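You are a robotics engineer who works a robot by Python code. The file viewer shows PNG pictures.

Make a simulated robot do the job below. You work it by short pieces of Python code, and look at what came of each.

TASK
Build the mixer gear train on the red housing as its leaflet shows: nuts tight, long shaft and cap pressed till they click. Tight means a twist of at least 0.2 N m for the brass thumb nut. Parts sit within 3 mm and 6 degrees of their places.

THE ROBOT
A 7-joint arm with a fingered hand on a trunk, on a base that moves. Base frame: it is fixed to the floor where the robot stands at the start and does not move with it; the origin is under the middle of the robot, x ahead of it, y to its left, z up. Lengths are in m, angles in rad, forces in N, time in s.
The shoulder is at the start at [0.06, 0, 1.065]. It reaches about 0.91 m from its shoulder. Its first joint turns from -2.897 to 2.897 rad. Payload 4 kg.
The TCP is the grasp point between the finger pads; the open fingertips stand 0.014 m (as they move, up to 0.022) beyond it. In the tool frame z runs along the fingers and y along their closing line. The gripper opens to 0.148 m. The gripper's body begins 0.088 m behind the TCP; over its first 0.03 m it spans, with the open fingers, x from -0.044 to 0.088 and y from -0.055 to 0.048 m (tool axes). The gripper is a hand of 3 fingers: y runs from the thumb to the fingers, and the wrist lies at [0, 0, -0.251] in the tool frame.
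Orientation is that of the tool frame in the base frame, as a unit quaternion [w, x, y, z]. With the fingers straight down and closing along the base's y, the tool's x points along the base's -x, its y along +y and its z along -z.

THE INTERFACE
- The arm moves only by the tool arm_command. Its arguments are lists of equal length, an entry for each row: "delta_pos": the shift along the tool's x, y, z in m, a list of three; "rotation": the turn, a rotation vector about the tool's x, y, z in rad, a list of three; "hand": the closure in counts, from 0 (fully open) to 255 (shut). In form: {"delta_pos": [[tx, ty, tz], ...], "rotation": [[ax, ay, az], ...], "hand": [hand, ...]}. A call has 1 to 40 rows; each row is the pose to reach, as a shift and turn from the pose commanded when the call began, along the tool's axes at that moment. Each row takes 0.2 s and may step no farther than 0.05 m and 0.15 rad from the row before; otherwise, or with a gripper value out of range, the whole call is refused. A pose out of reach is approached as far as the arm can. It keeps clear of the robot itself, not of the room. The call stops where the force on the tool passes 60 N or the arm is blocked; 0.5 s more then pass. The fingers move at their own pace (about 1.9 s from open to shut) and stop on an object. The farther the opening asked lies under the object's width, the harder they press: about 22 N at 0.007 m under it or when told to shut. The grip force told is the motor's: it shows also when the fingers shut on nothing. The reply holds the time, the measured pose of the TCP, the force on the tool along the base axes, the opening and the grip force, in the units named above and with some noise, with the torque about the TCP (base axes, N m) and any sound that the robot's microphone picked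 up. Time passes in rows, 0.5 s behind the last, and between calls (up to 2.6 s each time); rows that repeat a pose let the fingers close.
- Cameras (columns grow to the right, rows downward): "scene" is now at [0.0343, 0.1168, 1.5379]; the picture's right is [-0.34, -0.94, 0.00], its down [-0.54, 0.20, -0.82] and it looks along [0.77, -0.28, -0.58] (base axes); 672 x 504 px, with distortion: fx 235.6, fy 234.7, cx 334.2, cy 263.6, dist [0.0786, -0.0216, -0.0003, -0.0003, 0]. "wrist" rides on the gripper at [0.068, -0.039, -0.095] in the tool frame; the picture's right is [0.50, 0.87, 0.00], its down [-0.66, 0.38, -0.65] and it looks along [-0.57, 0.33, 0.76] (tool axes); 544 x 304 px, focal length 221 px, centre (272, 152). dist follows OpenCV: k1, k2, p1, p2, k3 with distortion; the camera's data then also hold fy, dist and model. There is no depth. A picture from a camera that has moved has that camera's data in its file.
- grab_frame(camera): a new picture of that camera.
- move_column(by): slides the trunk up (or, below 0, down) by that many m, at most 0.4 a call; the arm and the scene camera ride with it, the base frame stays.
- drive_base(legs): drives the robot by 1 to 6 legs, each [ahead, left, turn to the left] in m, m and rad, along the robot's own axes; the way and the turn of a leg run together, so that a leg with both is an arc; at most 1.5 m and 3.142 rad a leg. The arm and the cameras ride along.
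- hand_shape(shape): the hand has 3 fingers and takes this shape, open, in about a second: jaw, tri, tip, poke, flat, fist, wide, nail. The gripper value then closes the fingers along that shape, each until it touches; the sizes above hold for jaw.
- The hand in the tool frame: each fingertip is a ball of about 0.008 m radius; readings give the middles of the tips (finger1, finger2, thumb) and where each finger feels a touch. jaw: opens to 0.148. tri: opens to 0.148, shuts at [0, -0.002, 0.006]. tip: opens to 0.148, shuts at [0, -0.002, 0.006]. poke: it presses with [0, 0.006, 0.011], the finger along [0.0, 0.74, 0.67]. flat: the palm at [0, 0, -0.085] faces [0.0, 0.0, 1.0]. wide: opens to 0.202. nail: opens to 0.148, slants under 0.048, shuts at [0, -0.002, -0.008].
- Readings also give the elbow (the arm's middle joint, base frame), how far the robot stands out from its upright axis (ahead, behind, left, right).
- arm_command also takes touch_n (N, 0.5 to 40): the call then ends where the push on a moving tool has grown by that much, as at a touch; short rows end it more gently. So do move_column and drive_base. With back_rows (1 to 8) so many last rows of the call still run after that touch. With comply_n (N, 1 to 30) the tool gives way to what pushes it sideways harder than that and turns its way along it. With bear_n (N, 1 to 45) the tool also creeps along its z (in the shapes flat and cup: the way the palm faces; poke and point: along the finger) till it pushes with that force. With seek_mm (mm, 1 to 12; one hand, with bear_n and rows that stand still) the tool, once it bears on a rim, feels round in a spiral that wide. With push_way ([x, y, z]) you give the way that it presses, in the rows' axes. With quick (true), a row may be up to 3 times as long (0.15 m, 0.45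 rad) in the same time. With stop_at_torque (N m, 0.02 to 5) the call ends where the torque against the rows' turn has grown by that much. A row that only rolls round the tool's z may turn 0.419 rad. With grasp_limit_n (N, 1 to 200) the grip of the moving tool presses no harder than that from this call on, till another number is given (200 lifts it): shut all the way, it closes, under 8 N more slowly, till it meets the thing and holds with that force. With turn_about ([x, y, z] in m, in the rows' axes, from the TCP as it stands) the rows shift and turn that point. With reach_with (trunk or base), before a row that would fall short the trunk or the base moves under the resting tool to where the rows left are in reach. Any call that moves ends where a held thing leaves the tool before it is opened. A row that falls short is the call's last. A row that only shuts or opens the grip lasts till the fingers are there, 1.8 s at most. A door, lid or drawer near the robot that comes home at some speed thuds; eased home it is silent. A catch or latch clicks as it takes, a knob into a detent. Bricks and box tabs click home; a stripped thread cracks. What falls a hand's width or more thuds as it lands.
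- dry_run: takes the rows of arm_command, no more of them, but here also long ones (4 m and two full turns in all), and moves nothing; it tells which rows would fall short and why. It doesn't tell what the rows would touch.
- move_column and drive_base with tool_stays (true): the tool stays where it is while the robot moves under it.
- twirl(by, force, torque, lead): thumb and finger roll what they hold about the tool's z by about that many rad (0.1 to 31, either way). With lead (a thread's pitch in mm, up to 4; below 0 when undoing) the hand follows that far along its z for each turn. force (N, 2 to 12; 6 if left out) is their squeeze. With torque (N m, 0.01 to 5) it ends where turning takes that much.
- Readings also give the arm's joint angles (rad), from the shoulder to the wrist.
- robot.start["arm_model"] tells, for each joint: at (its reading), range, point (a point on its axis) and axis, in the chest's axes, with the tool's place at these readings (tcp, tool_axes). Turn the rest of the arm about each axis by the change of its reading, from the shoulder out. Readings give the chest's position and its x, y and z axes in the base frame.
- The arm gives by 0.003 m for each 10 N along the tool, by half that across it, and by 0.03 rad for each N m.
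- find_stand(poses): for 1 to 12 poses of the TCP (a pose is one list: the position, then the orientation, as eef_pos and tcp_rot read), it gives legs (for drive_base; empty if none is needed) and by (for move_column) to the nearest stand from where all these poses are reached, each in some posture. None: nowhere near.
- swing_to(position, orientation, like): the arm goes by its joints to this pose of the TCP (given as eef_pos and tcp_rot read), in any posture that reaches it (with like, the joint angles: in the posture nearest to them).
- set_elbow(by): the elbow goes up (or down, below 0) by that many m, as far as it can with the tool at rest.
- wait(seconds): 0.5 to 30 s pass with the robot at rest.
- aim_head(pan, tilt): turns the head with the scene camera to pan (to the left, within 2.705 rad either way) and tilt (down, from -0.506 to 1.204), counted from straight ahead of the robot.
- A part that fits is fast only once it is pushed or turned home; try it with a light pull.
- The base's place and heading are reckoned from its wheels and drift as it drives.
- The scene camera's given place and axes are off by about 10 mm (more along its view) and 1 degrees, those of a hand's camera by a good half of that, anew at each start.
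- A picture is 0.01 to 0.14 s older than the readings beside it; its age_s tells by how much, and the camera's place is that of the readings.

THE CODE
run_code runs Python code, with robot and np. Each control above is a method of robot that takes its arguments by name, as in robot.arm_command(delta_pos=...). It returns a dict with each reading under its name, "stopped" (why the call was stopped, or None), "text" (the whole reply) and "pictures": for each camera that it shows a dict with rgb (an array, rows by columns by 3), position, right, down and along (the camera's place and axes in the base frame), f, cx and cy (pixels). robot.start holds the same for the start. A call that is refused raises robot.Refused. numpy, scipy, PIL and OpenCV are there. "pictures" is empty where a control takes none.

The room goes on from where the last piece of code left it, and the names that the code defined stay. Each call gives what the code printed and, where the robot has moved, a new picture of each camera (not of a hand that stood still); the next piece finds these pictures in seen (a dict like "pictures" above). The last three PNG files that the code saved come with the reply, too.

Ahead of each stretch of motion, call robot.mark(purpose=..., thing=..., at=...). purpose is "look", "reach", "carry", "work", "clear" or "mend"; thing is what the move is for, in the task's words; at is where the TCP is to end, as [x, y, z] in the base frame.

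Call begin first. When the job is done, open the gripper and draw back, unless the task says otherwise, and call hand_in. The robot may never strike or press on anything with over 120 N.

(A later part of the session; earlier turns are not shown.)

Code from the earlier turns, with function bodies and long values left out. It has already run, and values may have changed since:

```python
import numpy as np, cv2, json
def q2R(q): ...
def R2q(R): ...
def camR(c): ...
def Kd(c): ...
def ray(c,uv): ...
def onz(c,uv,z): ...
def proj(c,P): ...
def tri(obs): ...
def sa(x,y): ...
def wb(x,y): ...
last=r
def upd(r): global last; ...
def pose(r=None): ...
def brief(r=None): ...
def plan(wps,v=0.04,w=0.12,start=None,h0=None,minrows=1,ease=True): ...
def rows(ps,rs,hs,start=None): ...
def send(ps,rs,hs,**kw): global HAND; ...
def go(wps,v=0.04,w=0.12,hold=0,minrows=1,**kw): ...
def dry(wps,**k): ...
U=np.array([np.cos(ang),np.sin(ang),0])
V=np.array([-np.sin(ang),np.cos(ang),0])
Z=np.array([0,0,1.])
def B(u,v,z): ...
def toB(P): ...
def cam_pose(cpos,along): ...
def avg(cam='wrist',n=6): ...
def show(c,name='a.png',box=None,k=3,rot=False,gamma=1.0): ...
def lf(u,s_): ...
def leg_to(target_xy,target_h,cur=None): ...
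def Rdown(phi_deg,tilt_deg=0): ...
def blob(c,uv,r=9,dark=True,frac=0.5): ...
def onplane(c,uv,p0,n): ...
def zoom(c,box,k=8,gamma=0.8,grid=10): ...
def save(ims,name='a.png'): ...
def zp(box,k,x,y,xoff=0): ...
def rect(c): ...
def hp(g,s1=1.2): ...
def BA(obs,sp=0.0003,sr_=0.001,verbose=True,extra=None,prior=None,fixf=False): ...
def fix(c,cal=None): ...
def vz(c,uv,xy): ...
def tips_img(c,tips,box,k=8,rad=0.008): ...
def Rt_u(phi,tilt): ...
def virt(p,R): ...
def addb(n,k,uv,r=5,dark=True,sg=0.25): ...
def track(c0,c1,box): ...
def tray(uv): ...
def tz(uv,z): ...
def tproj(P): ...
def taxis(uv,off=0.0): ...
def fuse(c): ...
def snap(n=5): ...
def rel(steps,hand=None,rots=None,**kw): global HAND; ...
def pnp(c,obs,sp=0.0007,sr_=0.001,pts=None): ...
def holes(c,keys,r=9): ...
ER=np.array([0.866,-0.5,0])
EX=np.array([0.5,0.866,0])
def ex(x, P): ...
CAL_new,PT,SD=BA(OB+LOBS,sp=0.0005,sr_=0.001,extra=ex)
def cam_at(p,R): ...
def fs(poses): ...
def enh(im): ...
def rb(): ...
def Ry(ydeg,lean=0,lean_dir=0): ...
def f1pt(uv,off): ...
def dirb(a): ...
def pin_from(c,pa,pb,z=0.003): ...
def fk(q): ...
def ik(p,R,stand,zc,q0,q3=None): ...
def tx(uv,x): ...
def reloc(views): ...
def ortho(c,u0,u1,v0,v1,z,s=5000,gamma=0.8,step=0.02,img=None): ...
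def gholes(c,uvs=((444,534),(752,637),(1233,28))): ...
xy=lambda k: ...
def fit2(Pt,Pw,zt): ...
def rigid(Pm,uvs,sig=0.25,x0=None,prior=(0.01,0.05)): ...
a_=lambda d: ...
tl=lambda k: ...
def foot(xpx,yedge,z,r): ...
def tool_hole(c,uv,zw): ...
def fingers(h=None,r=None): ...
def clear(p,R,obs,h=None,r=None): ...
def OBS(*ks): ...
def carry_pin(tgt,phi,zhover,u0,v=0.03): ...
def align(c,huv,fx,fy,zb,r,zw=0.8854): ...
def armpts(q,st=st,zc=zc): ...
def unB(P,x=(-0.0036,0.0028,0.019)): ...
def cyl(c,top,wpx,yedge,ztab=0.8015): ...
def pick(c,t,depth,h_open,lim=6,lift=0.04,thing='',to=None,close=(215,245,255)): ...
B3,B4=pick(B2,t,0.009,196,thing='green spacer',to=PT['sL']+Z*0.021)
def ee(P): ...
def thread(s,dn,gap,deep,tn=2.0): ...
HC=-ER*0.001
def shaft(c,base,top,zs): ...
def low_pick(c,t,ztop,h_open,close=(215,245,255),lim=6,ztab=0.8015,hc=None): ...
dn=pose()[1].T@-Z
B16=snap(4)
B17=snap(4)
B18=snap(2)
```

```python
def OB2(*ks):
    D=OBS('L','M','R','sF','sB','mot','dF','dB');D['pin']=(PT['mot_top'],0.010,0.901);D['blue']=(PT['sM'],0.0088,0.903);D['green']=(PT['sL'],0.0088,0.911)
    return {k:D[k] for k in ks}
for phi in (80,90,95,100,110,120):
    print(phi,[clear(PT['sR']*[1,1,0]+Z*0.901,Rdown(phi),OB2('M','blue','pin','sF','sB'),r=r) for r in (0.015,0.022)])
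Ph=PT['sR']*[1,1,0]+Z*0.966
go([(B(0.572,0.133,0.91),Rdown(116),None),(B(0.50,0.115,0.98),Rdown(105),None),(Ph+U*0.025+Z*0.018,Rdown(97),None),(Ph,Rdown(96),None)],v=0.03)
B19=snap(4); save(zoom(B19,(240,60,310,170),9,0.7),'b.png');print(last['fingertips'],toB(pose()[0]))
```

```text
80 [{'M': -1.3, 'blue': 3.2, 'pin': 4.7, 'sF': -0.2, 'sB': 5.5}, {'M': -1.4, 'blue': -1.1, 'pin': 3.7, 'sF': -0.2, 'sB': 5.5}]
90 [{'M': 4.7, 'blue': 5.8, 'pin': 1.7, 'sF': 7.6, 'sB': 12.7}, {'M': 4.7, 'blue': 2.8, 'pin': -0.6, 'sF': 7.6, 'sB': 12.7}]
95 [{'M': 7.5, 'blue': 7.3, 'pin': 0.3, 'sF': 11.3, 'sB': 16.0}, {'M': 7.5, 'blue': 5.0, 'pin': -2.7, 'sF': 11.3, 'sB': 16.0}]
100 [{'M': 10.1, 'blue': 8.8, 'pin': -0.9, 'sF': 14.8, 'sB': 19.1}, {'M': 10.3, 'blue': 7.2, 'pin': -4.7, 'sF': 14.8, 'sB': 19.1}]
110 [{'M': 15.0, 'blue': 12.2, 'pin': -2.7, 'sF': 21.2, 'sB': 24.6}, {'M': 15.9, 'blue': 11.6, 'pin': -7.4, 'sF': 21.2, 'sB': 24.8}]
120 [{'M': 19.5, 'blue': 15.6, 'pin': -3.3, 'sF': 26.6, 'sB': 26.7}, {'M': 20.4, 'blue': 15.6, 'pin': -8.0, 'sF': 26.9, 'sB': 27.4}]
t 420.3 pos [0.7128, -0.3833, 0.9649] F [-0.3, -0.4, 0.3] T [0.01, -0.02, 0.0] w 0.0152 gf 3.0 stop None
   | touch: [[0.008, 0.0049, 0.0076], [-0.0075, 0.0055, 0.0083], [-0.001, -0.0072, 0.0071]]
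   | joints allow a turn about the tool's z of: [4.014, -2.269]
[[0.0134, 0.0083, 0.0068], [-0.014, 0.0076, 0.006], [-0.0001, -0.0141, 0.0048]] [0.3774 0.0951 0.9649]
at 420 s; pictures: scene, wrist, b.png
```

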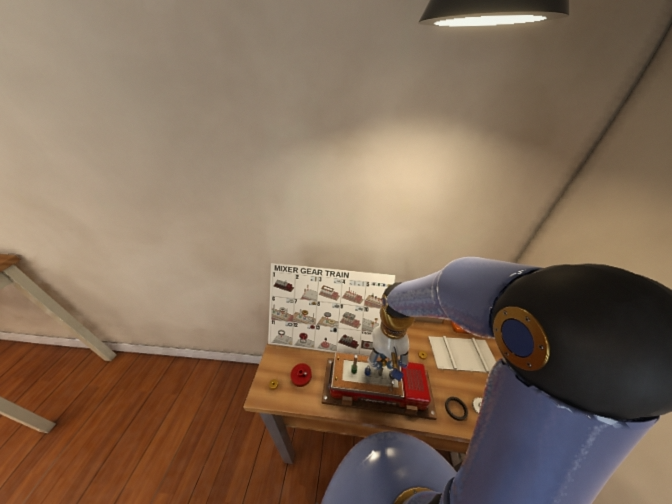

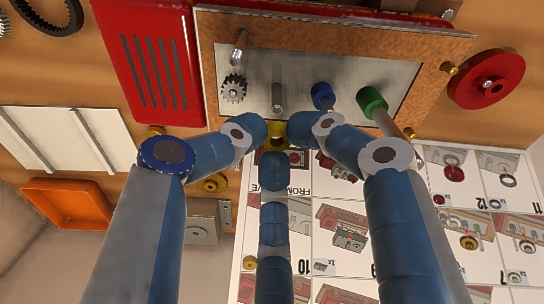

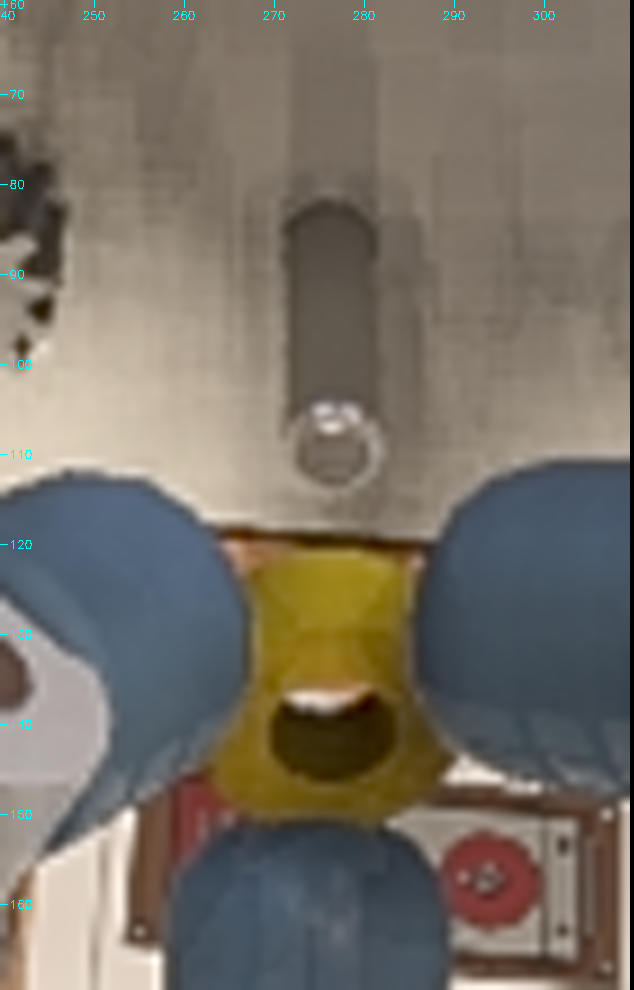

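```python
dn,b=shaft(B19,(276.1,86.6),(276.6,109.7),(0.921,0.923,0.925))
print(ee(tz((276.4,140.7),0.0072)),ee(foot(276.4,120.2,0.0158,0.009)))
```

```text
base ER -0.57 EX 1.80 z 79.13 [0.3759 0.0953 0.8854] dn [0.0001 0.0053 1.    ]
0.921 ER -1.83 EX 1.66 z 43.52 | axis ER -0.48 EX 1.63 z 43.52
0.923 ER -0.67 EX 1.60 z 41.53 | axis ER -0.47 EX 1.63 z 41.53
0.925 ER 0.49 EX 1.54 z 39.53 | axis ER -0.47 EX 1.62 z 39.53
ER -1.66 EX 0.94 z 7.20 ER -1.83 EX 0.87 z 15.80
at 420 s; pictures: none, as the robot has not moved
```

```python
s=ER*0.0012+EX*0.0007; gap=0.0415-0.0158
ds=[0.006,0.013,gap-0.005,gap-0.002,gap-0.0005,gap+0.001,gap+0.0025,gap+0.0045,gap+0.007]+list(gap+np.array([0.011,0.015,0.019,0.023,0.027,0.031,0.034]))
rz=[0]*9+list(np.linspace(0.025,0.14,5))+[0.14,0.14]
z0=pose()[0][2]
rel([s*(0.7 if i==0 else 1)+dn*d for i,d in enumerate(ds)],rots=[dn*a for a in rz],touch_n=2)
print(z0-pose()[0][2]-gap,pose()[0][2])
B20=snap(4); save(zoom(B20,(240,80,310,200),7,0.7),'b.png')
```

```text
t 424.1 pos [0.7115, -0.3838, 0.9053] F [0.4, 1.1, -0.7] T [-0.01, 0.02, -0.01] w 0.0147 gf 3.0 stop None
   | touch: [[0.0084, 0.006, 0.0072], [-0.0077, 0.0054, 0.0077], [-0.0012, -0.0074, 0.0069]]
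   | joints allow a turn about the tool's z of: [4.887, -3.316]
0.033899999999999986 0.9053
at 424 s; pictures: scene, wrist, b.png
```

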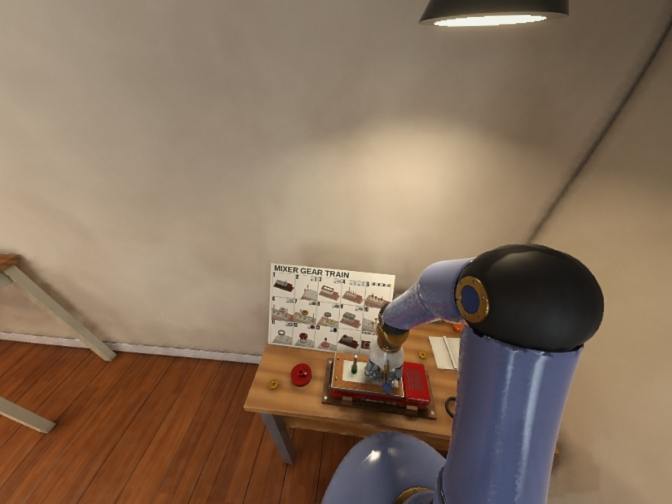

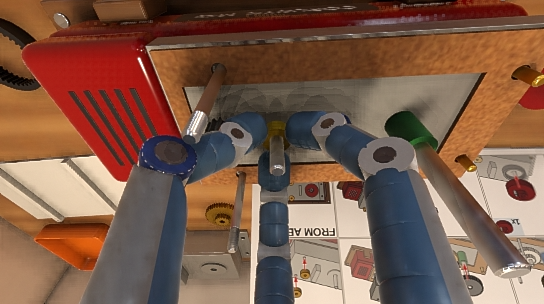

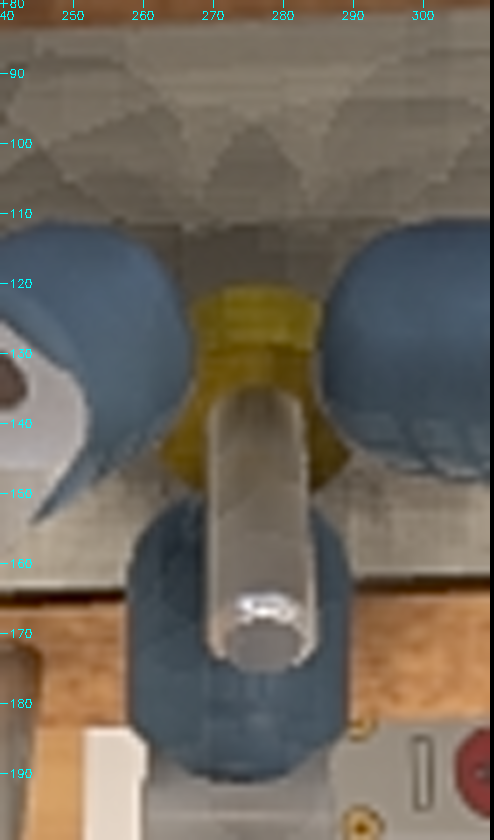

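```python
p0,R0=pose()
robot.mark(purpose='clear',thing='yellow spacer',at=(p0+Z*0.095).tolist())
rel([dn*0.001,dn*0.001,-dn*0.005,-dn*0.03,-dn*0.065,-dn*0.095],hand=[224,214,212,210,200,190])
B21=snap(5); save(zoom(B21,(210,35,380,125),8,0.7),'a.png')
Pg=PT['white']*[1,1,0]+Z*0.808
robot.mark(purpose='reach',thing='white gear',at=Pg.tolist())
brief(upd(robot.hand_shape(shape='nail'))); HAND=0
go([(B(0.52,0.09,0.985),Rdown(90),90),(Pg+Z*0.11-U*0.02,Rdown(90),170),(Pg+Z*0.045,Rdown(90),190)],v=0.04)
B22=snap(5); save(zoom(B22,(215,45,335,165),8,0.8),'b.png'); print(proj(fix(B22),PT['white']),last['fingertips'],toB(last['elbow']))
```

```text
t 426.1 pos [0.7107, -0.3848, 1.0023] F [0.6, -0.1, 0.9] T [0.01, -0.01, -0.03] w 0.0369 gf 0.1 stop None
   | joints allow a turn about the tool's z of: [3.84, -2.269]
t 427.0 pos [0.7108, -0.3849, 1.0018] F [0.2, -0.3, -0.2] T [-0.03, 0.02, 0.0] w 0.1431 gf 0.0 stop None
t 429.7 pos [0.9799, -0.5214, 0.8519] F [-0.4, -0.6, -0.3] T [0.0, -0.04, -0.01] w 0.0439 gf 0.0 stop None
   | joints allow a turn about the tool's z of: [5.76, -2.269]
[[270.9174 113.1941]] [[0.023, 0.0135, -0.0091], [-0.0228, 0.0131, -0.0082], [0.0003, -0.0322, -0.0044]] [ 0.5687 -0.0358  1.3808]
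at 430 s; pictures: scene, wrist, a.png, b.png
```

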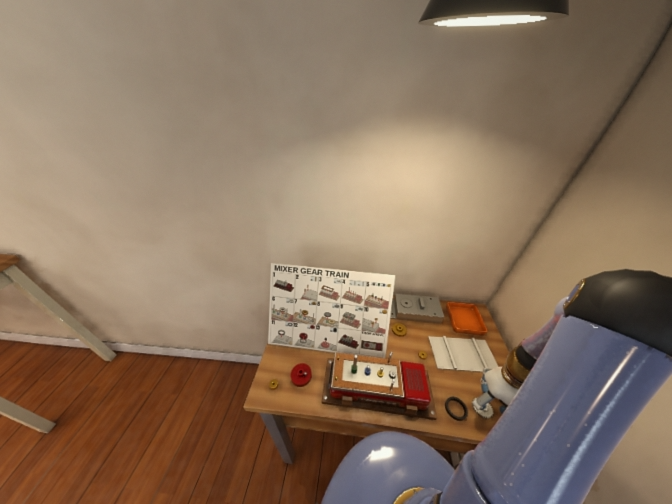

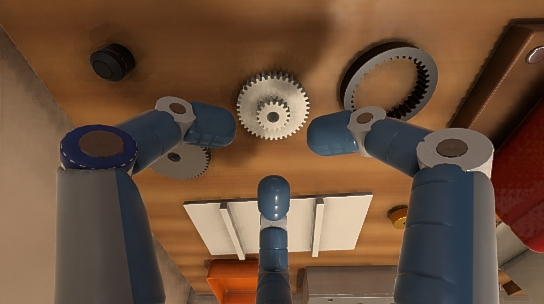

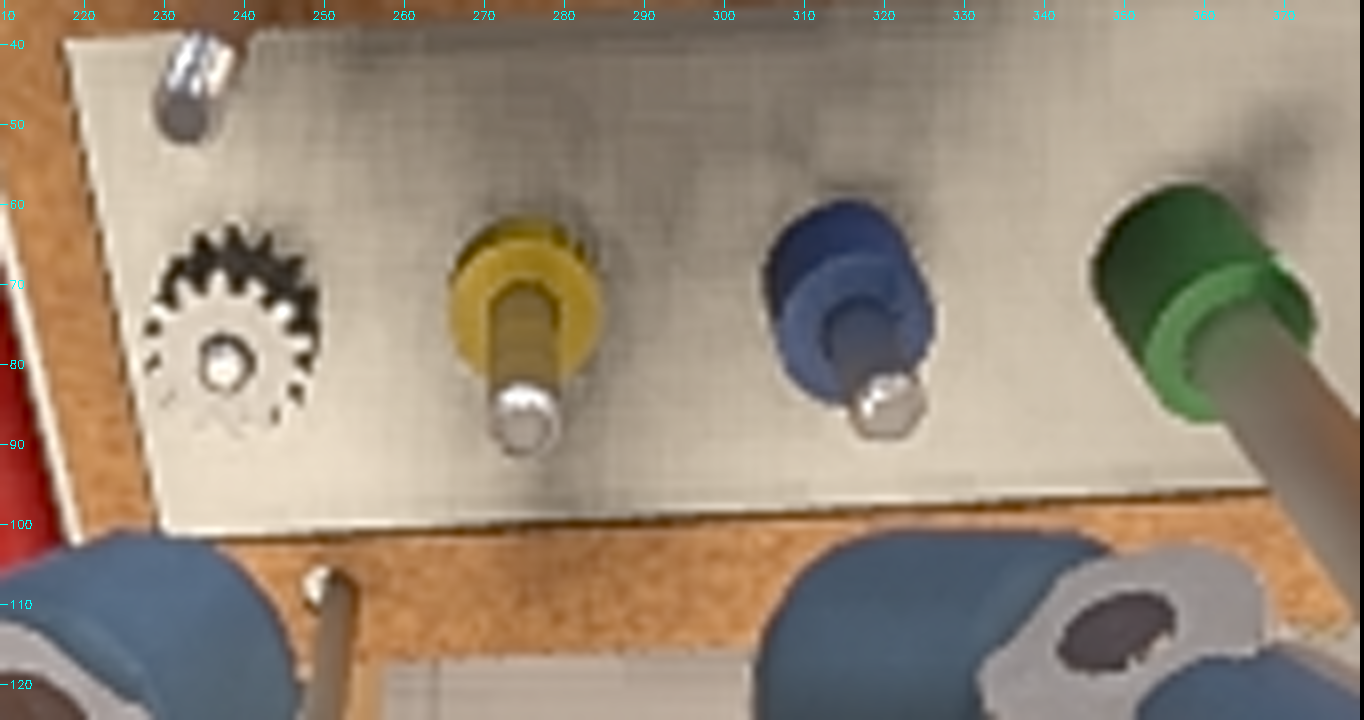

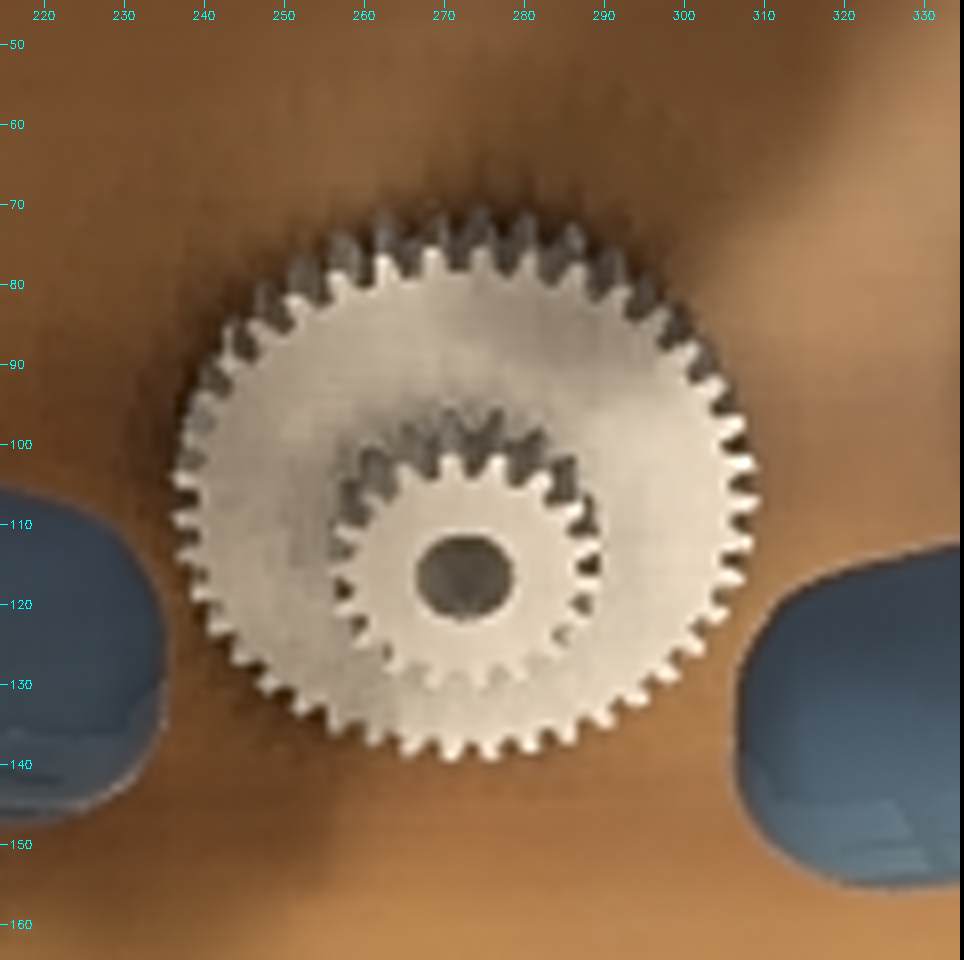

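```python
q=blob(B22,(272.6,116.7),9)[0]
P,e=tri([(fix(B22),q),(fix(B4),blob(B4,(201,3),3)[0] if False else (201,-0.5))]) if False else (None,None)
def solve_z(c,t,r,y):
    dn=c['tR'].T@-Z
    from scipy.optimize import brentq
    return brentq(lambda h:tproj(t+dn*h+ER*r)[0][1]-y,-0.02,0.06)
def rad(t,x0,x1): 
    from scipy.optimize import brentq
    a=np.linspace(0,2*np.pi,360)
    return brentq(lambda r:np.ptp(tproj(t+r*np.c_[np.cos(a),np.sin(a),0*a])[:,0])-(x1-x0),0.001,0.06)
for zt in (0.814,0.815,0.816):
    t=tool_hole(B22,q,zt); rh=rad(t,255.3,289.8); h1=solve_z(B22,t,rh,95.3); dn=B22['tR'].T@-Z
    rb_=rad(t+dn*h1,236,309.5); print(zt,ee(t),'rh',round(rh,4),'chk',round(solve_z(B22,t,rh,101.0),4),'hub h',round(h1,4),'rb',round(rb_,4),'disc top',round(solve_z(B22,t,rb_,75.3),4),'bottom',round(solve_z(B22,t,rb_,70.5),4),'bore',round(2*rad(t,266.5,278.7),4))
print(last['fingertips'])
```

```text
0.814 ER -3.98 EX -1.23 z 37.64 rh 0.0122 chk 0.0 hub h 0.0083 rb 0.0268 disc top 0.0072 bottom 0.0155 bore 0.0086
0.815 ER -3.36 EX -1.24 z 36.64 rh 0.0121 chk 0.0 hub h 0.0082 rb 0.0266 disc top 0.0072 bottom 0.0154 bore 0.0085
0.816 ER -2.73 EX -1.25 z 35.64 rh 0.012 chk 0.0 hub h 0.0082 rb 0.0264 disc top 0.0071 bottom 0.0153 bore 0.0085
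[[0.023, 0.0135, -0.0091], [-0.0228, 0.0131, -0.0082], [0.0003, -0.0322, -0.0044]]
at 430 s; pictures: none, as the robot has not moved
```

```python
t=tool_hole(B22,q,0.8152); s=t+dn*0.0075-[0,0,0.0005]-HC; sx=s*[1,1,0]; D=s[2]
rel([sx*0.5+[0,0,0.008],sx+[0,0,0.02],sx+[0,0,0.032],sx+[0,0,D-0.005],sx+[0,0,D-0.002]],hand=[194,196,196,196,196])
rel([[0,0,0]]*4,hand=196,bear_n=3)
B23=snap(4);print(last['fingertips'])
save([zoom(B23,(215,90,335,200),8,0.7)],'a.png')
```

```text
t 431.1 pos [0.9827, -0.5191, 0.809] F [0.6, -0.1, 0.1] T [0.04, 0.04, 0.0] w 0.0333 gf 0.0 stop None
   | joints allow a turn about the tool's z of: [5.76, -2.269]
t 432.2 pos [0.9828, -0.5188, 0.8064] F [-0.3, 0.6, 2.9] T [0.02, 0.05, 0.02] w 0.0335 gf 0.1 stop None
   | mean force: [0.11, 0.44, 1.44]
   | touch: [[0.017, 0.01, 0.0007], [-0.0177, 0.0091, -0.0002], -]
   | joints allow a turn about the tool's z of: [5.76, -2.269]
[[0.0219, 0.0115, -0.0078], [-0.0212, 0.0125, -0.0081], [-0.0006, -0.025, -0.0084]]
at 432 s; pictures: scene, wrist, a.png
```

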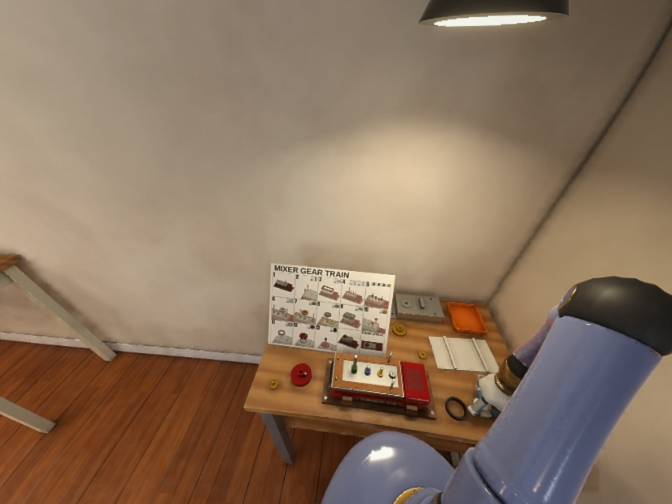

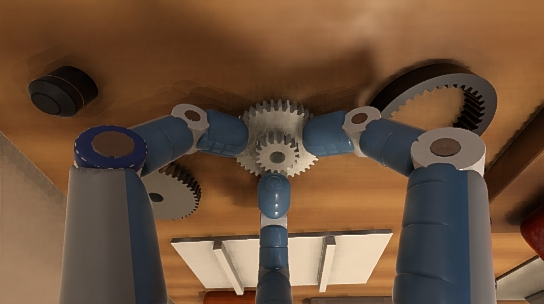

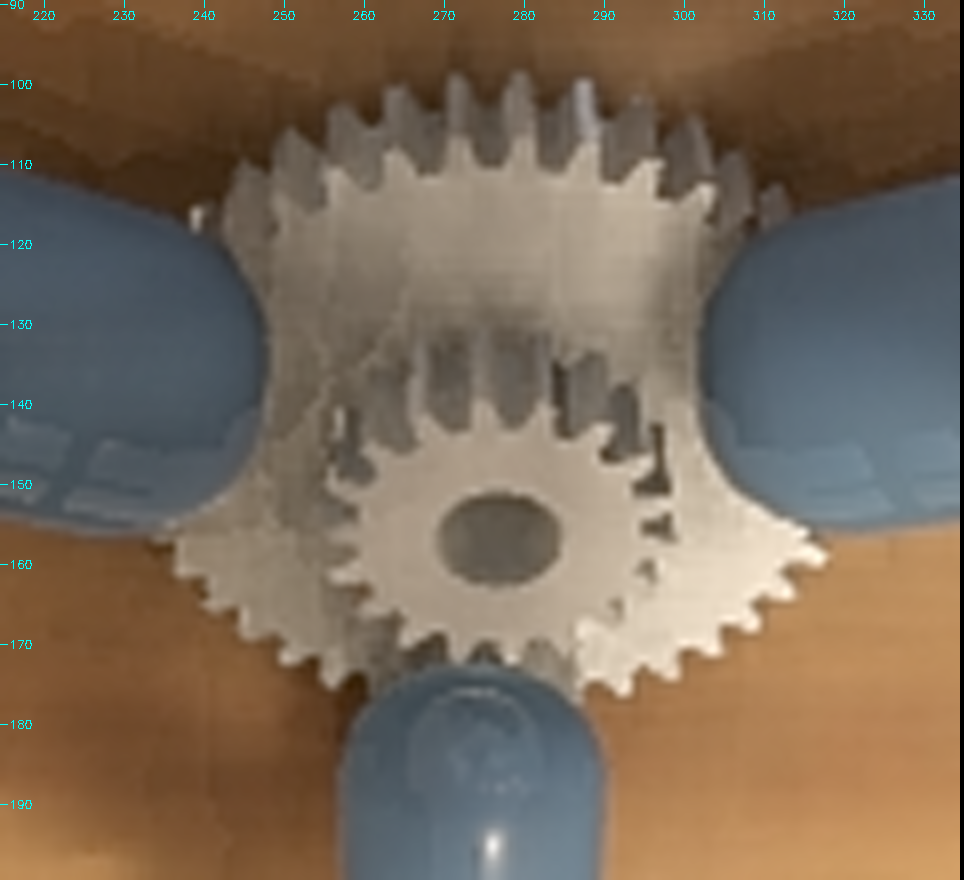

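```python
rel([[0,0,0]]*3,hand=[255]*3,bear_n=3,grasp_limit_n=4)
B24=snap(3);print(last['fingertips'])
robot.mark(purpose='carry',thing='white gear',at=(PT['sR']+Z*0.016).tolist())
rel([-dn*0.004,-dn*0.011,-dn*0.019,-dn*0.027],hand=255)
B25=snap(3);print(last['fingertips'])
save([zoom(c_,(220,85,330,190),8,0.7) for c_ in (B24,B25)],'a.png')
```

```text
t 433.5 pos [0.9824, -0.5186, 0.8066] F [-0.5, 1.0, 3.0] T [-0.03, 0.03, -0.01] w 0.0185 gf 3.9 stop None
   | mean force: [0.0, 0.17, 3.4]
   | touch: [[0.0111, 0.0071, -0.0058], [-0.0088, 0.0073, -0.006], [-0.0003, -0.0117, -0.0044]]
   | joints allow a turn about the tool's z of: [5.76, -2.269]
[[0.0153, 0.0095, -0.0089], [-0.0147, 0.0078, -0.0094], [0.0002, -0.0157, -0.0085]]
t 434.7 pos [0.9824, -0.5211, 0.8339] F [0.6, 0.0, 0.1] T [0.01, -0.02, -0.02] w 0.0185 gf 4.0 stop None
   | touch: [[0.0107, 0.0059, -0.0083], [-0.0076, 0.0057, -0.0082], [0.0009, -0.0097, -0.0091]]
   | joints allow a turn about the tool's z of: [5.76, -2.269]
[[0.015, 0.0071, -0.0088], [-0.0126, 0.0081, -0.0091], [0.0002, -0.0157, -0.0085]]
at 435 s; pictures: scene, wrist, a.png
```

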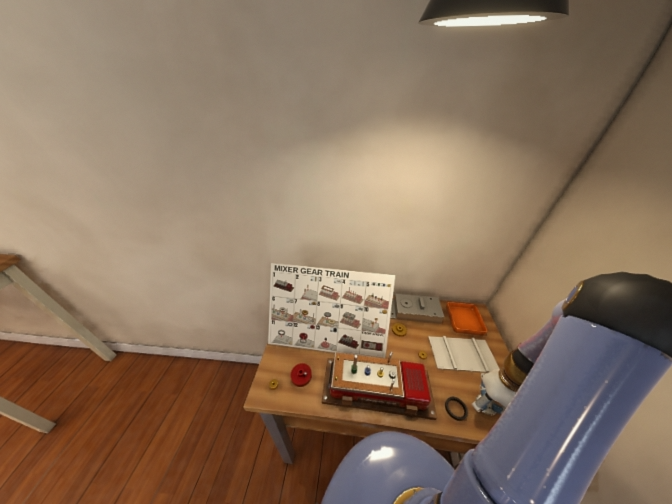

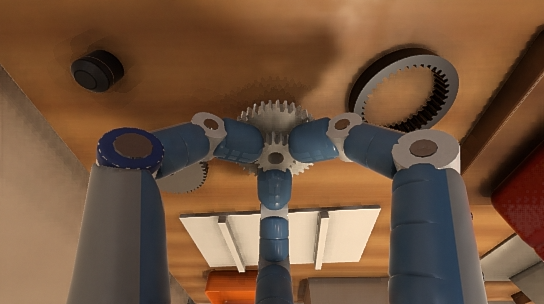

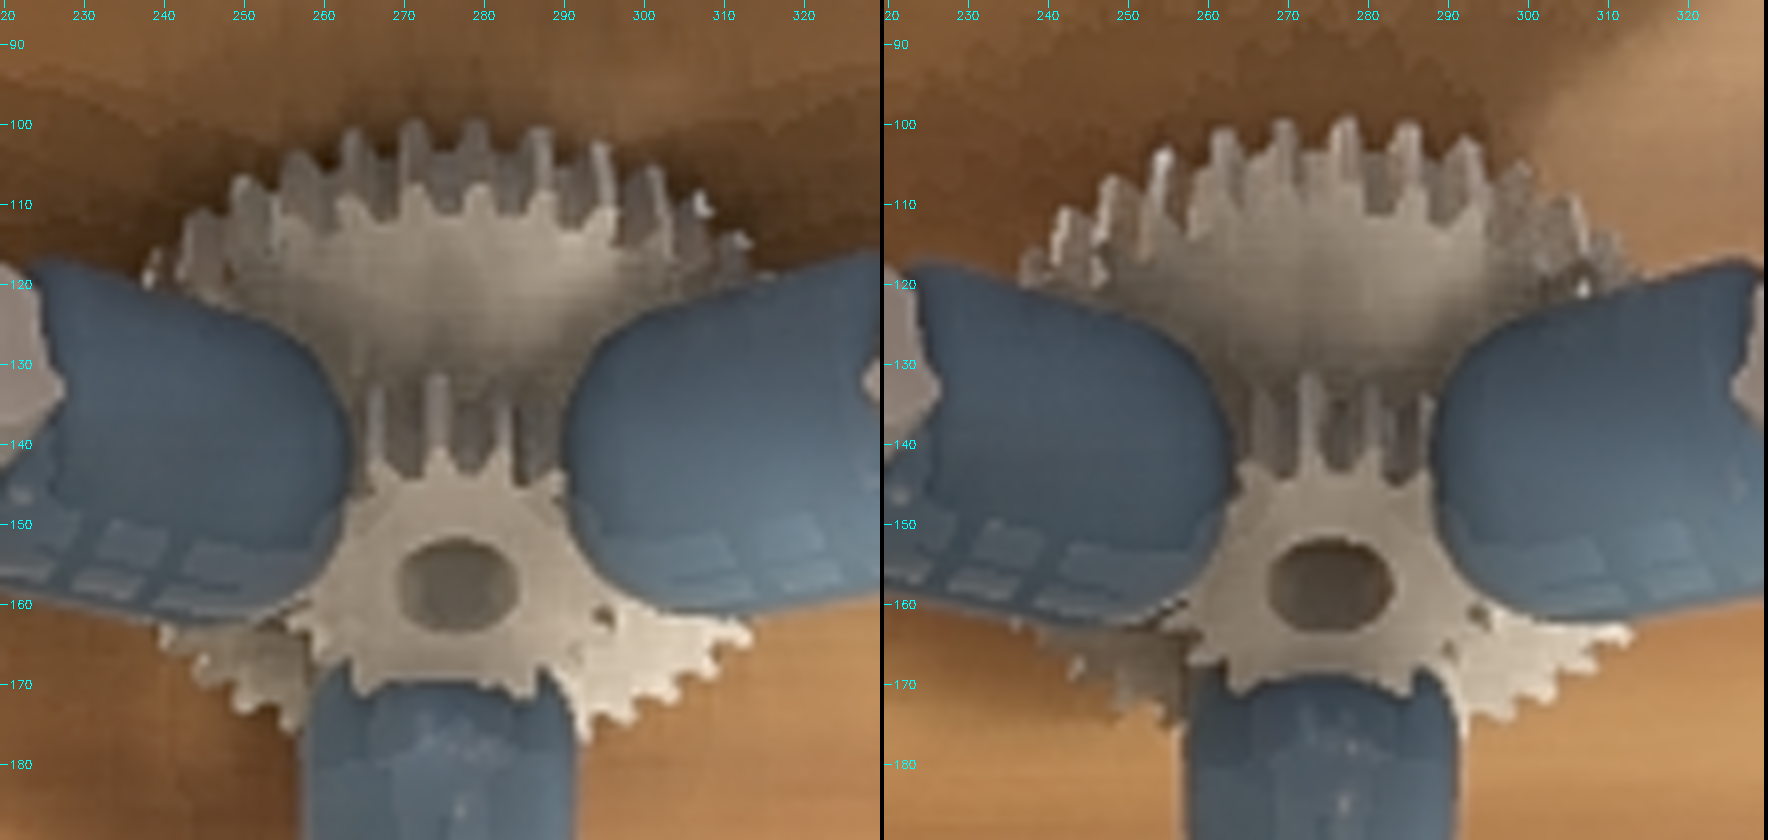

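```python
print(ee(tz((275.4,157.8),-0.0086)),ee(foot(275,99.3,0.0068,0.0266)))
Ph=PT['sR']*[1,1,0]+Z*0.99
go([(B(0.665,0.087,0.90),Rdown(90),None),(B(0.55,0.09,0.98),Rdown(90),None),(Ph+U*0.05+Z*0.003,Rdown(90),None),(Ph,Rdown(90),None)],v=0.035)
B26=snap(5); save(zoom(B26,(215,40,335,175),8,0.8),'b.png');print(last['fingertips'],toB(pose()[0]))
```

```text
ER -0.97 EX 0.14 z -8.60 ER -0.99 EX -0.42 z 6.80
t 437.5 pos [0.7112, -0.3802, 0.9883] F [0.2, -0.1, 0.2] T [0.02, -0.01, 0.0] w 0.0179 gf 4.3 stop None
   | touch: [[0.0091, 0.0059, -0.0082], [-0.0071, 0.0061, -0.0078], [-0.0005, -0.01, -0.0088]]
   | joints allow a turn about the tool's z of: [3.84, -2.269]
[[0.0141, 0.0075, -0.0075], [-0.0126, 0.0081, -0.0091], [0.0002, -0.0157, -0.0085]] [0.3746 0.0972 0.9883]
at 438 s; pictures: scene, wrist, b.png
```

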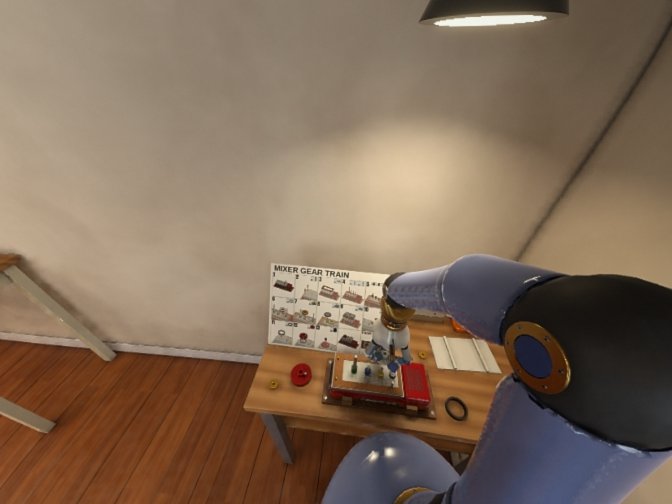

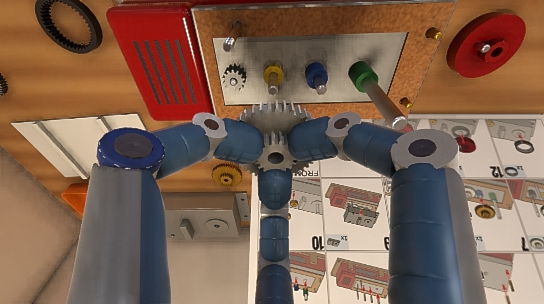

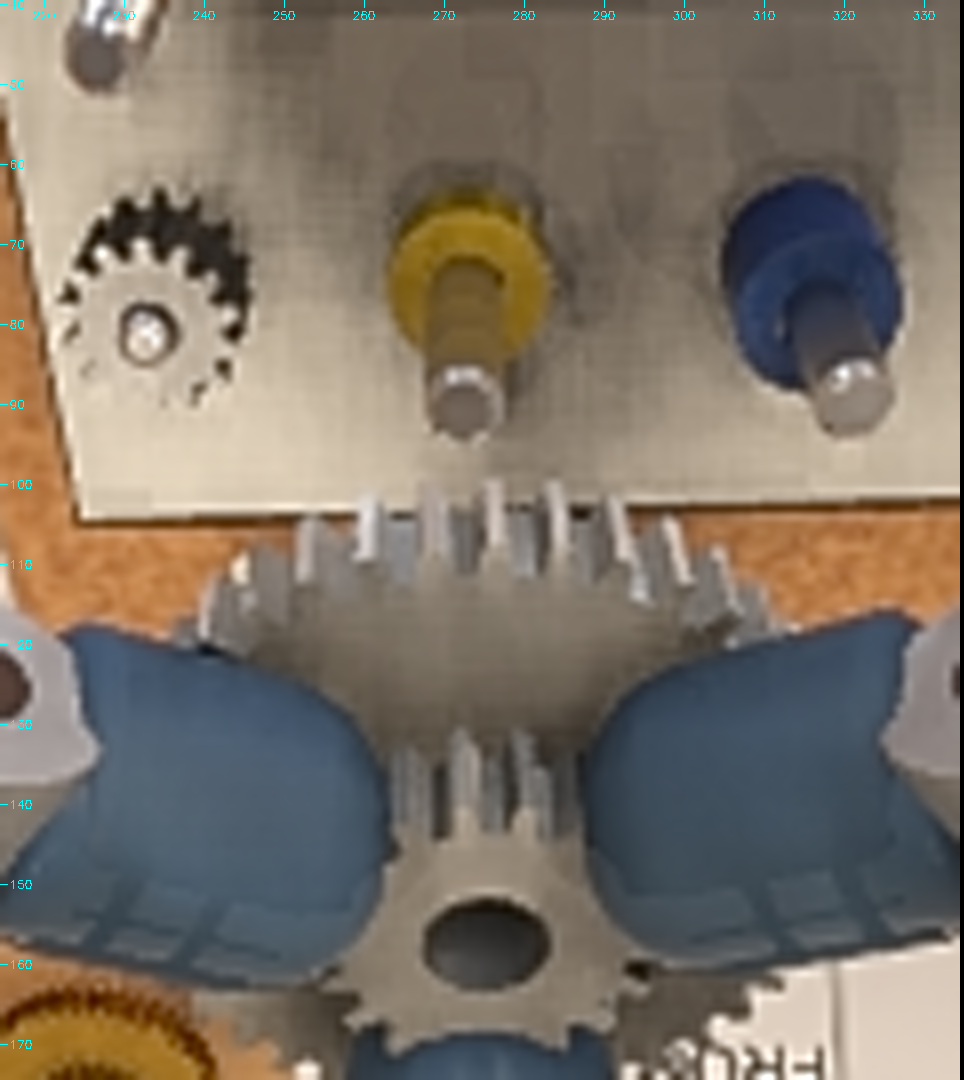

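```python
dn=B26['tR'].T@-Z
for z in (0.922,0.9232,0.924): print(z,ee(tool_hole(B26,(272.6,90.5),z)))
print('yellow top',ee(tool_hole(B26,(273.1,75.8),0.894)), 'dn',ee(dn))
def phase(c,C,r,N,arc=None,show_=False):
    """bench angle (deg) of the bright tooth tops round the world point C"""
    a=np.radians(np.arange(0,360,0.5)) if arc is None else np.radians(np.arange(arc[0],arc[1],0.25))
    g=c['rgb'].astype(np.float32).mean(2);vals=0
    for rr in r:
        P=C+rr*(np.cos(a)[:,None]*U+np.sin(a)[:,None]*V)
        q=tproj((P-c['tp'])@c['tR']).astype(np.float32)
        vals=vals+cv2.remap(g,q[None,:,0],q[None,:,1],cv2.INTER_CUBIC)[0]
    vals=vals-np.polyval(np.polyfit(a,vals,3),a); w=np.hanning(len(a)) if arc is not None else 1
    Ns=np.arange(N-4,N+5); F=[(vals*w*np.exp(1j*n*a)).sum() for n in Ns]
    print('power',dict(zip(Ns.tolist(),np.round(np.abs(F)/np.max(np.abs(F)),2).tolist())))
    return np.degrees(np.angle(F[4])/N)
def wpt(c,Pt): return c['tp']+c['tR']@Pt
Cp=wpt(B26,tool_hole(B26,(233.2,80.8),0.9008)); print(toB(Cp))
ap=phase(B26,Cp,(0.0085,0.009,0.0094),15); 
Cp21=wpt(B21,tool_hole(B21,(238.0,79.7),0.9008)); ap2=phase(B21,Cp21,(0.0085,0.009,0.0094),15)
Cw=wpt(B26,tz((275.3,157.6),-0.0086)); 
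tooth=wpt(B26,tz((276.6,107.4),-0.0086+0.0073))-Cw; aw=np.degrees(np.arctan2(tooth@V,tooth@U))
print(ap,ap2,aw,np.linalg.norm(tooth[:2]))
def mesh(a1,N1,d1,a2,N2,m=1.2):
    """gear 1 sees gear 2 along bench angle d1; returns the turn (deg, ccw) of gear 1 that puts it in mesh"""
    f1=(a1-d1)/(360/N1); f2=(a2-(d1+180))/(360/N2)
    e=(f1+f2-0.5+0.5)%1-0.5
    return -e*360/N1
print('turn',mesh(aw,42,0.5,ap,15),mesh(aw,42,0.5,ap2,15))
save([ortho(fix(B21),toB(Cp21)[0]-0.015,toB(Cp21)[0]+0.015,toB(Cp21)[1]-0.015,toB(Cp21)[1]+0.015,0.9008,s=20000,step=0.005)],'a.png')
```

```text
0.922 ER 1.90 EX -1.20 z 66.58
0.9232 ER 2.47 EX -1.21 z 65.38
0.924 ER 2.85 EX -1.21 z 64.59
yellow top ER 2.39 EX -0.68 z 94.58 dn ER -6.60 EX 2.66 z 999.97
[0.4101 0.0962 0.9008]
power {11: 0.25, 12: 0.25, 13: 0.94, 14: 1.0, 15: 0.38, 16: 0.13, 17: 0.14, 18: 0.08, 19: 0.03}
power {11: 0.1, 12: 0.37, 13: 0.66, 14: 1.0, 15: 0.46, 16: 0.07, 17: 0.06, 18: 0.07, 19: 0.04}
4.446125753812744 4.725071144314409 -90.86397871399546 0.02641076850427235
turn 4.240362373348065 4.140739019597461
at 438 s; pictures: a.png
```

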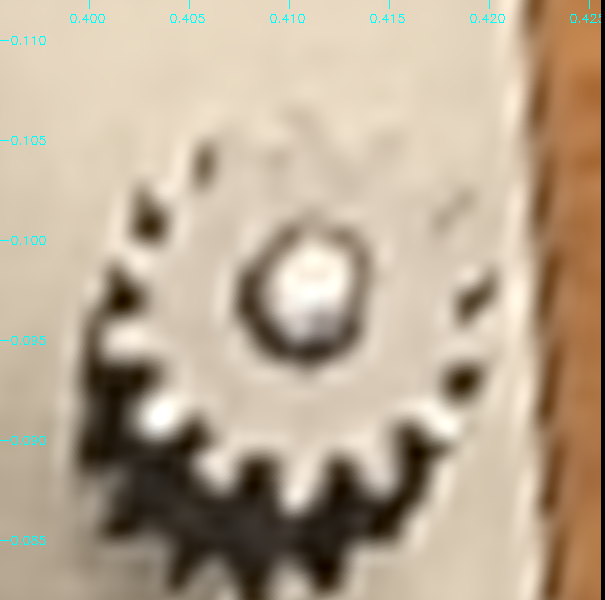

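```python
ap=phase(B26,Cp,(0.008,0.0085,0.009),14); ap2=phase(B21,Cp21,(0.008,0.0085,0.009),14)
Cw22=wpt(B22,tool_hole(B22,q,0.8152))-Z*0.0073
aw22=phase(B22,Cw22,(0.0250,0.0256),42); ah22=phase(B22,Cw22+Z*0.0073,(0.0105,0.011),18)
print(ap,ap2,aw22,ah22)
print('turn',mesh(aw,42,1,ap,14),mesh(aw,42,1,ap2,14))
```

```text
power {10: 0.12, 11: 0.09, 12: 0.27, 13: 0.81, 14: 1.0, 15: 0.29, 16: 0.12, 17: 0.05, 18: 0.09}
power {10: 0.12, 11: 0.04, 12: 0.43, 13: 0.54, 14: 1.0, 15: 0.42, 16: 0.12, 17: 0.05, 18: 0.06}
power {38: 0.07, 39: 0.38, 40: 1.0, 41: 0.36, 42: 0.06, 43: 0.03, 44: 0.12, 45: 0.06, 46: 0.03}
power {14: 0.12, 15: 0.03, 16: 0.19, 17: 0.4, 18: 1.0, 19: 0.18, 20: 0.13, 21: 0.06, 22: 0.04}
11.569860593172223 12.282223407725064 -0.12395015397975728 -3.350521320402543
turn -1.659308150395274 -1.8967624219129067
at 438 s; pictures: none, as the robot has not moved
```

```python
tn=mesh(aw,40,1,11.9,14); print(tn, ee(tz((275.3,157.6),-0.0086)))
Rtop=wpt(B26,tool_hole(B26,(272.6,90.5),0.9232))
s=ER*0.0037-EX*0.00135; rv=-dn*np.radians(tn)
rel([s*0.5+dn*0.01,s+dn*0.028,s+dn*0.045,s+dn*0.054],rots=[rv*0.4,rv,rv,rv])
B27=snap(4)
print(ee((Rtop-B27['tp'])@B27['tR']))
show(B27,'a.png',k=3); show(B26,'b.png',k=3)
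```

```text
2.5489787139954814 ER -0.82 EX 0.08 z -8.60
t 438.7 pos [0.7111, -0.3843, 0.9344] F [0.2, -0.4, 0.0] T [0.02, 0.0, -0.03] w 0.0175 gf 3.8 stop None
   | touch: [[0.0084, 0.0063, -0.0088], [-0.0083, 0.0066, -0.0079], [-0.0002, -0.0098, -0.0086]]
   | joints allow a turn about the tool's z of: [4.887, -3.142]
ER -1.39 EX 0.07 z 12.00
at 439 s; pictures: scene, wrist, a.png, b.png
```

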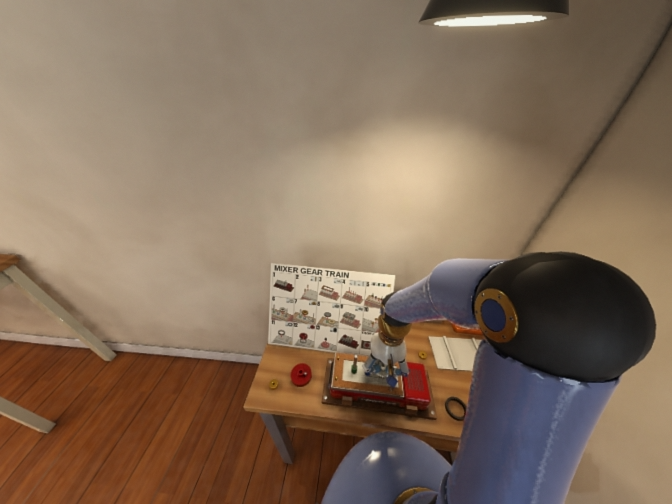

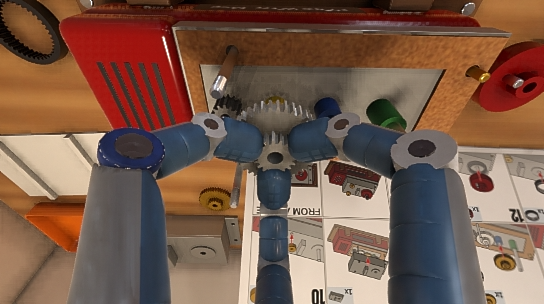

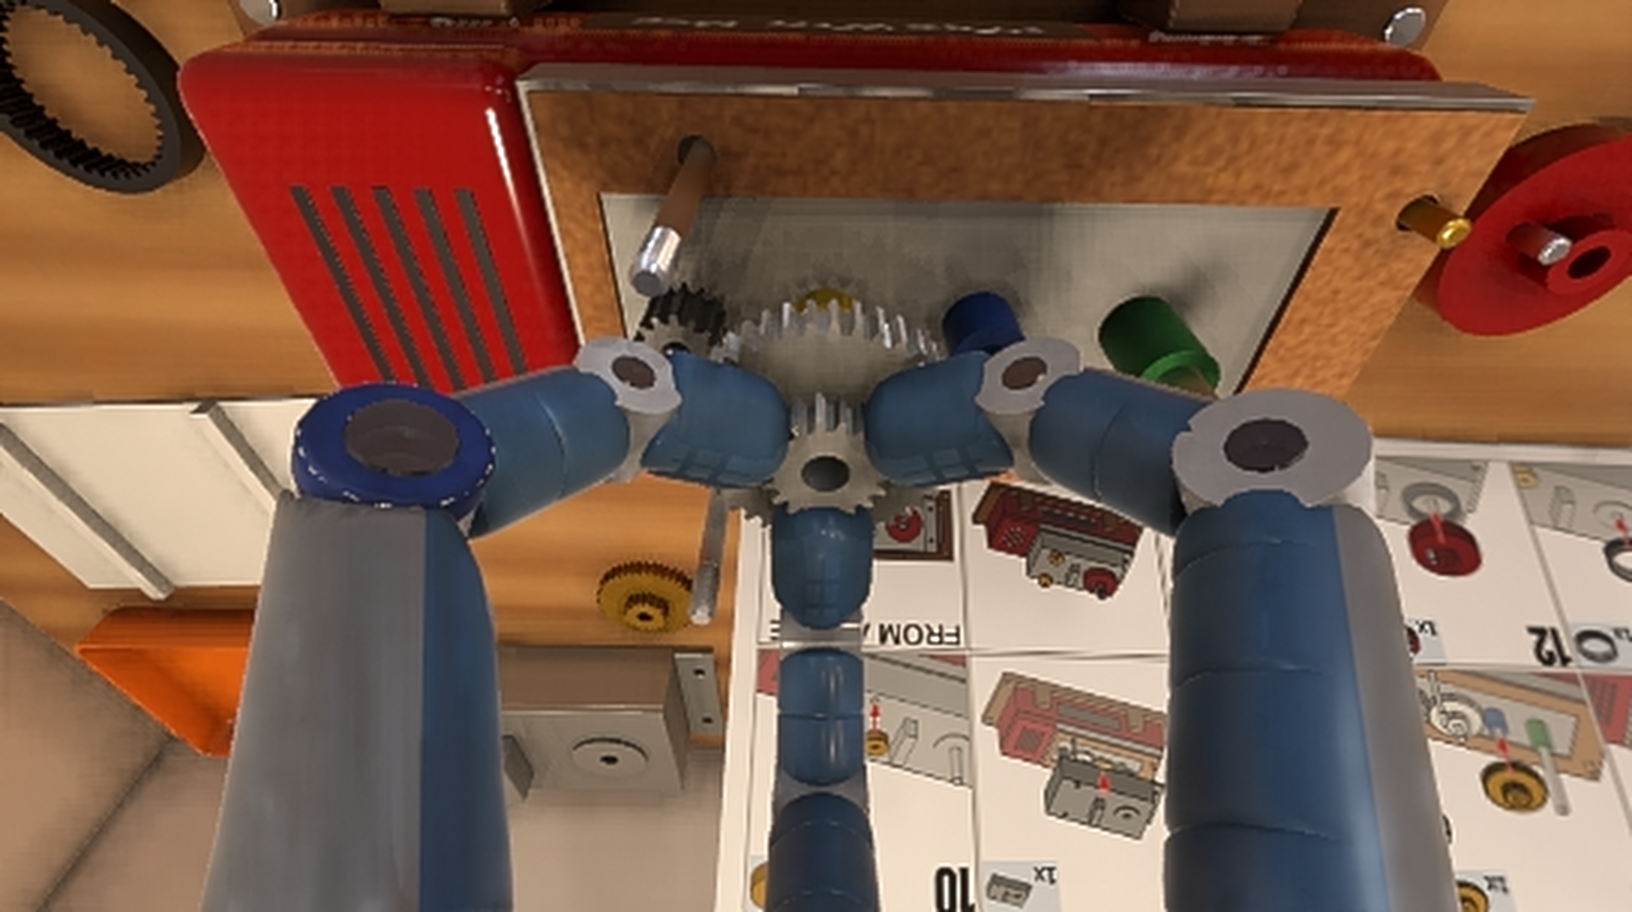

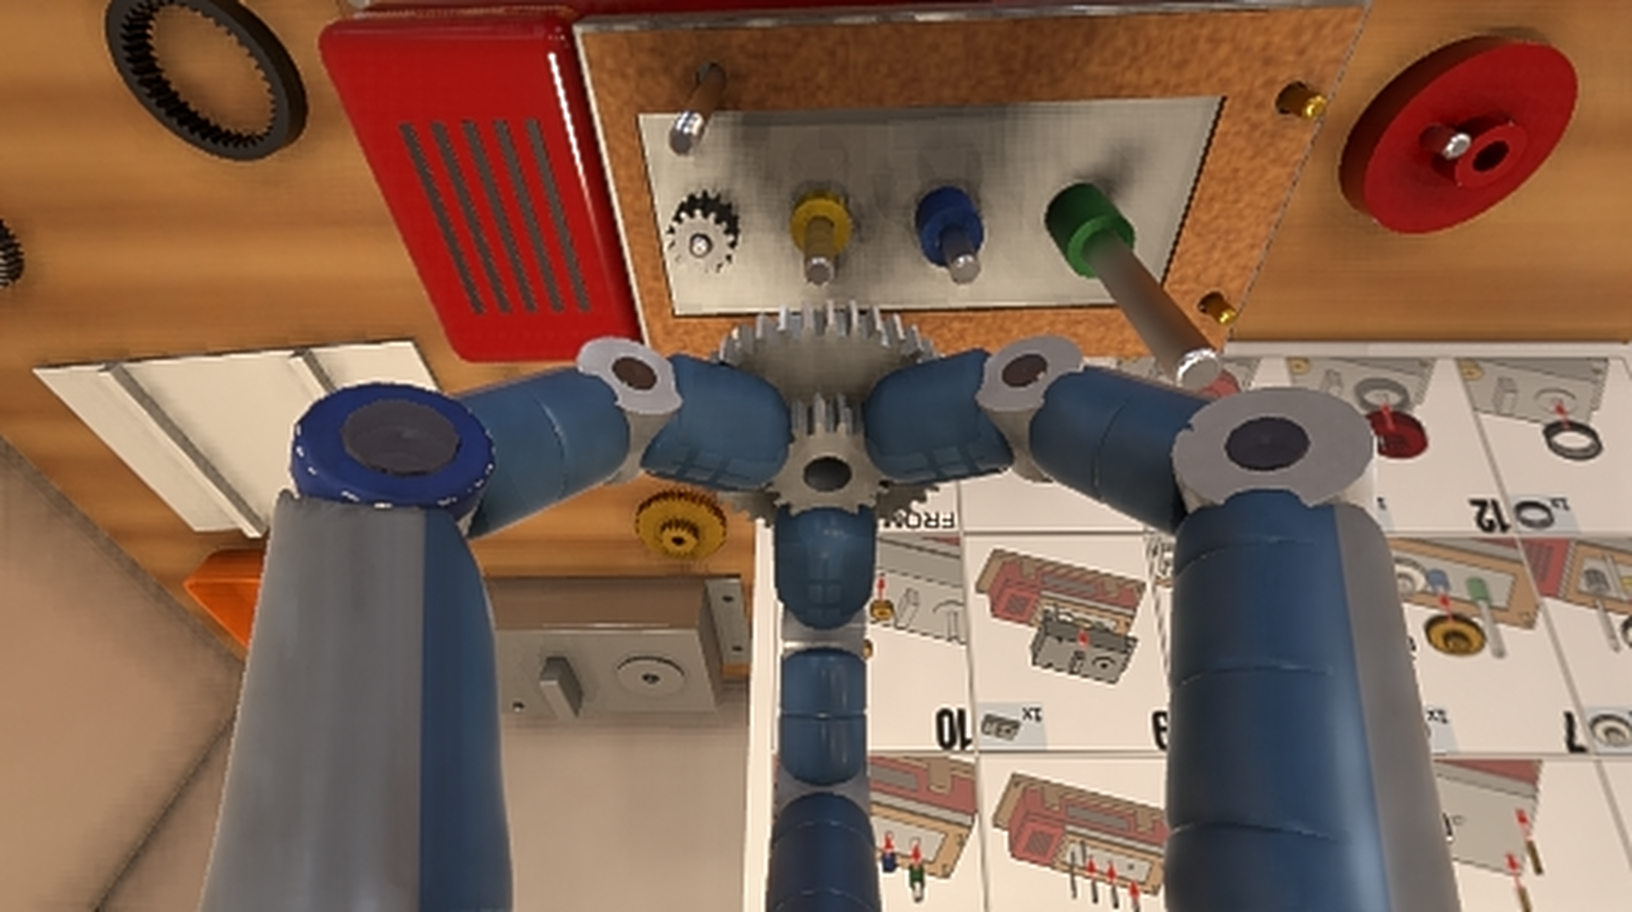

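```python
d=[]
for a,b,z in [((638,115),(597,193),0.8874),((1226,96),(1339,208),0.8874),((681,145),(648,283),0.9435)]:
    e=onz(fix(B27),wb(*b),z)-onz(fix(B26),wb(*a),z); d.append(e); print(ee(e@B27['tR']))
dn=B27['tR'].T@-Z
t=(Rtop+np.mean(d,0)-B27['tp'])@B27['tR']; print(ee(t), blob(B27,(275,157.6),11))
```

```text
ER -0.80 EX -1.04 z -0.00
ER -0.89 EX 0.92 z -0.01
ER -1.02 EX -0.01 z -0.01
ER -2.29 EX 0.03 z 12.00 (array([274.926 , 157.4324]), array([11.5766, 16.0241]))
at 439 s; pictures: none, as the robot has not moved
```

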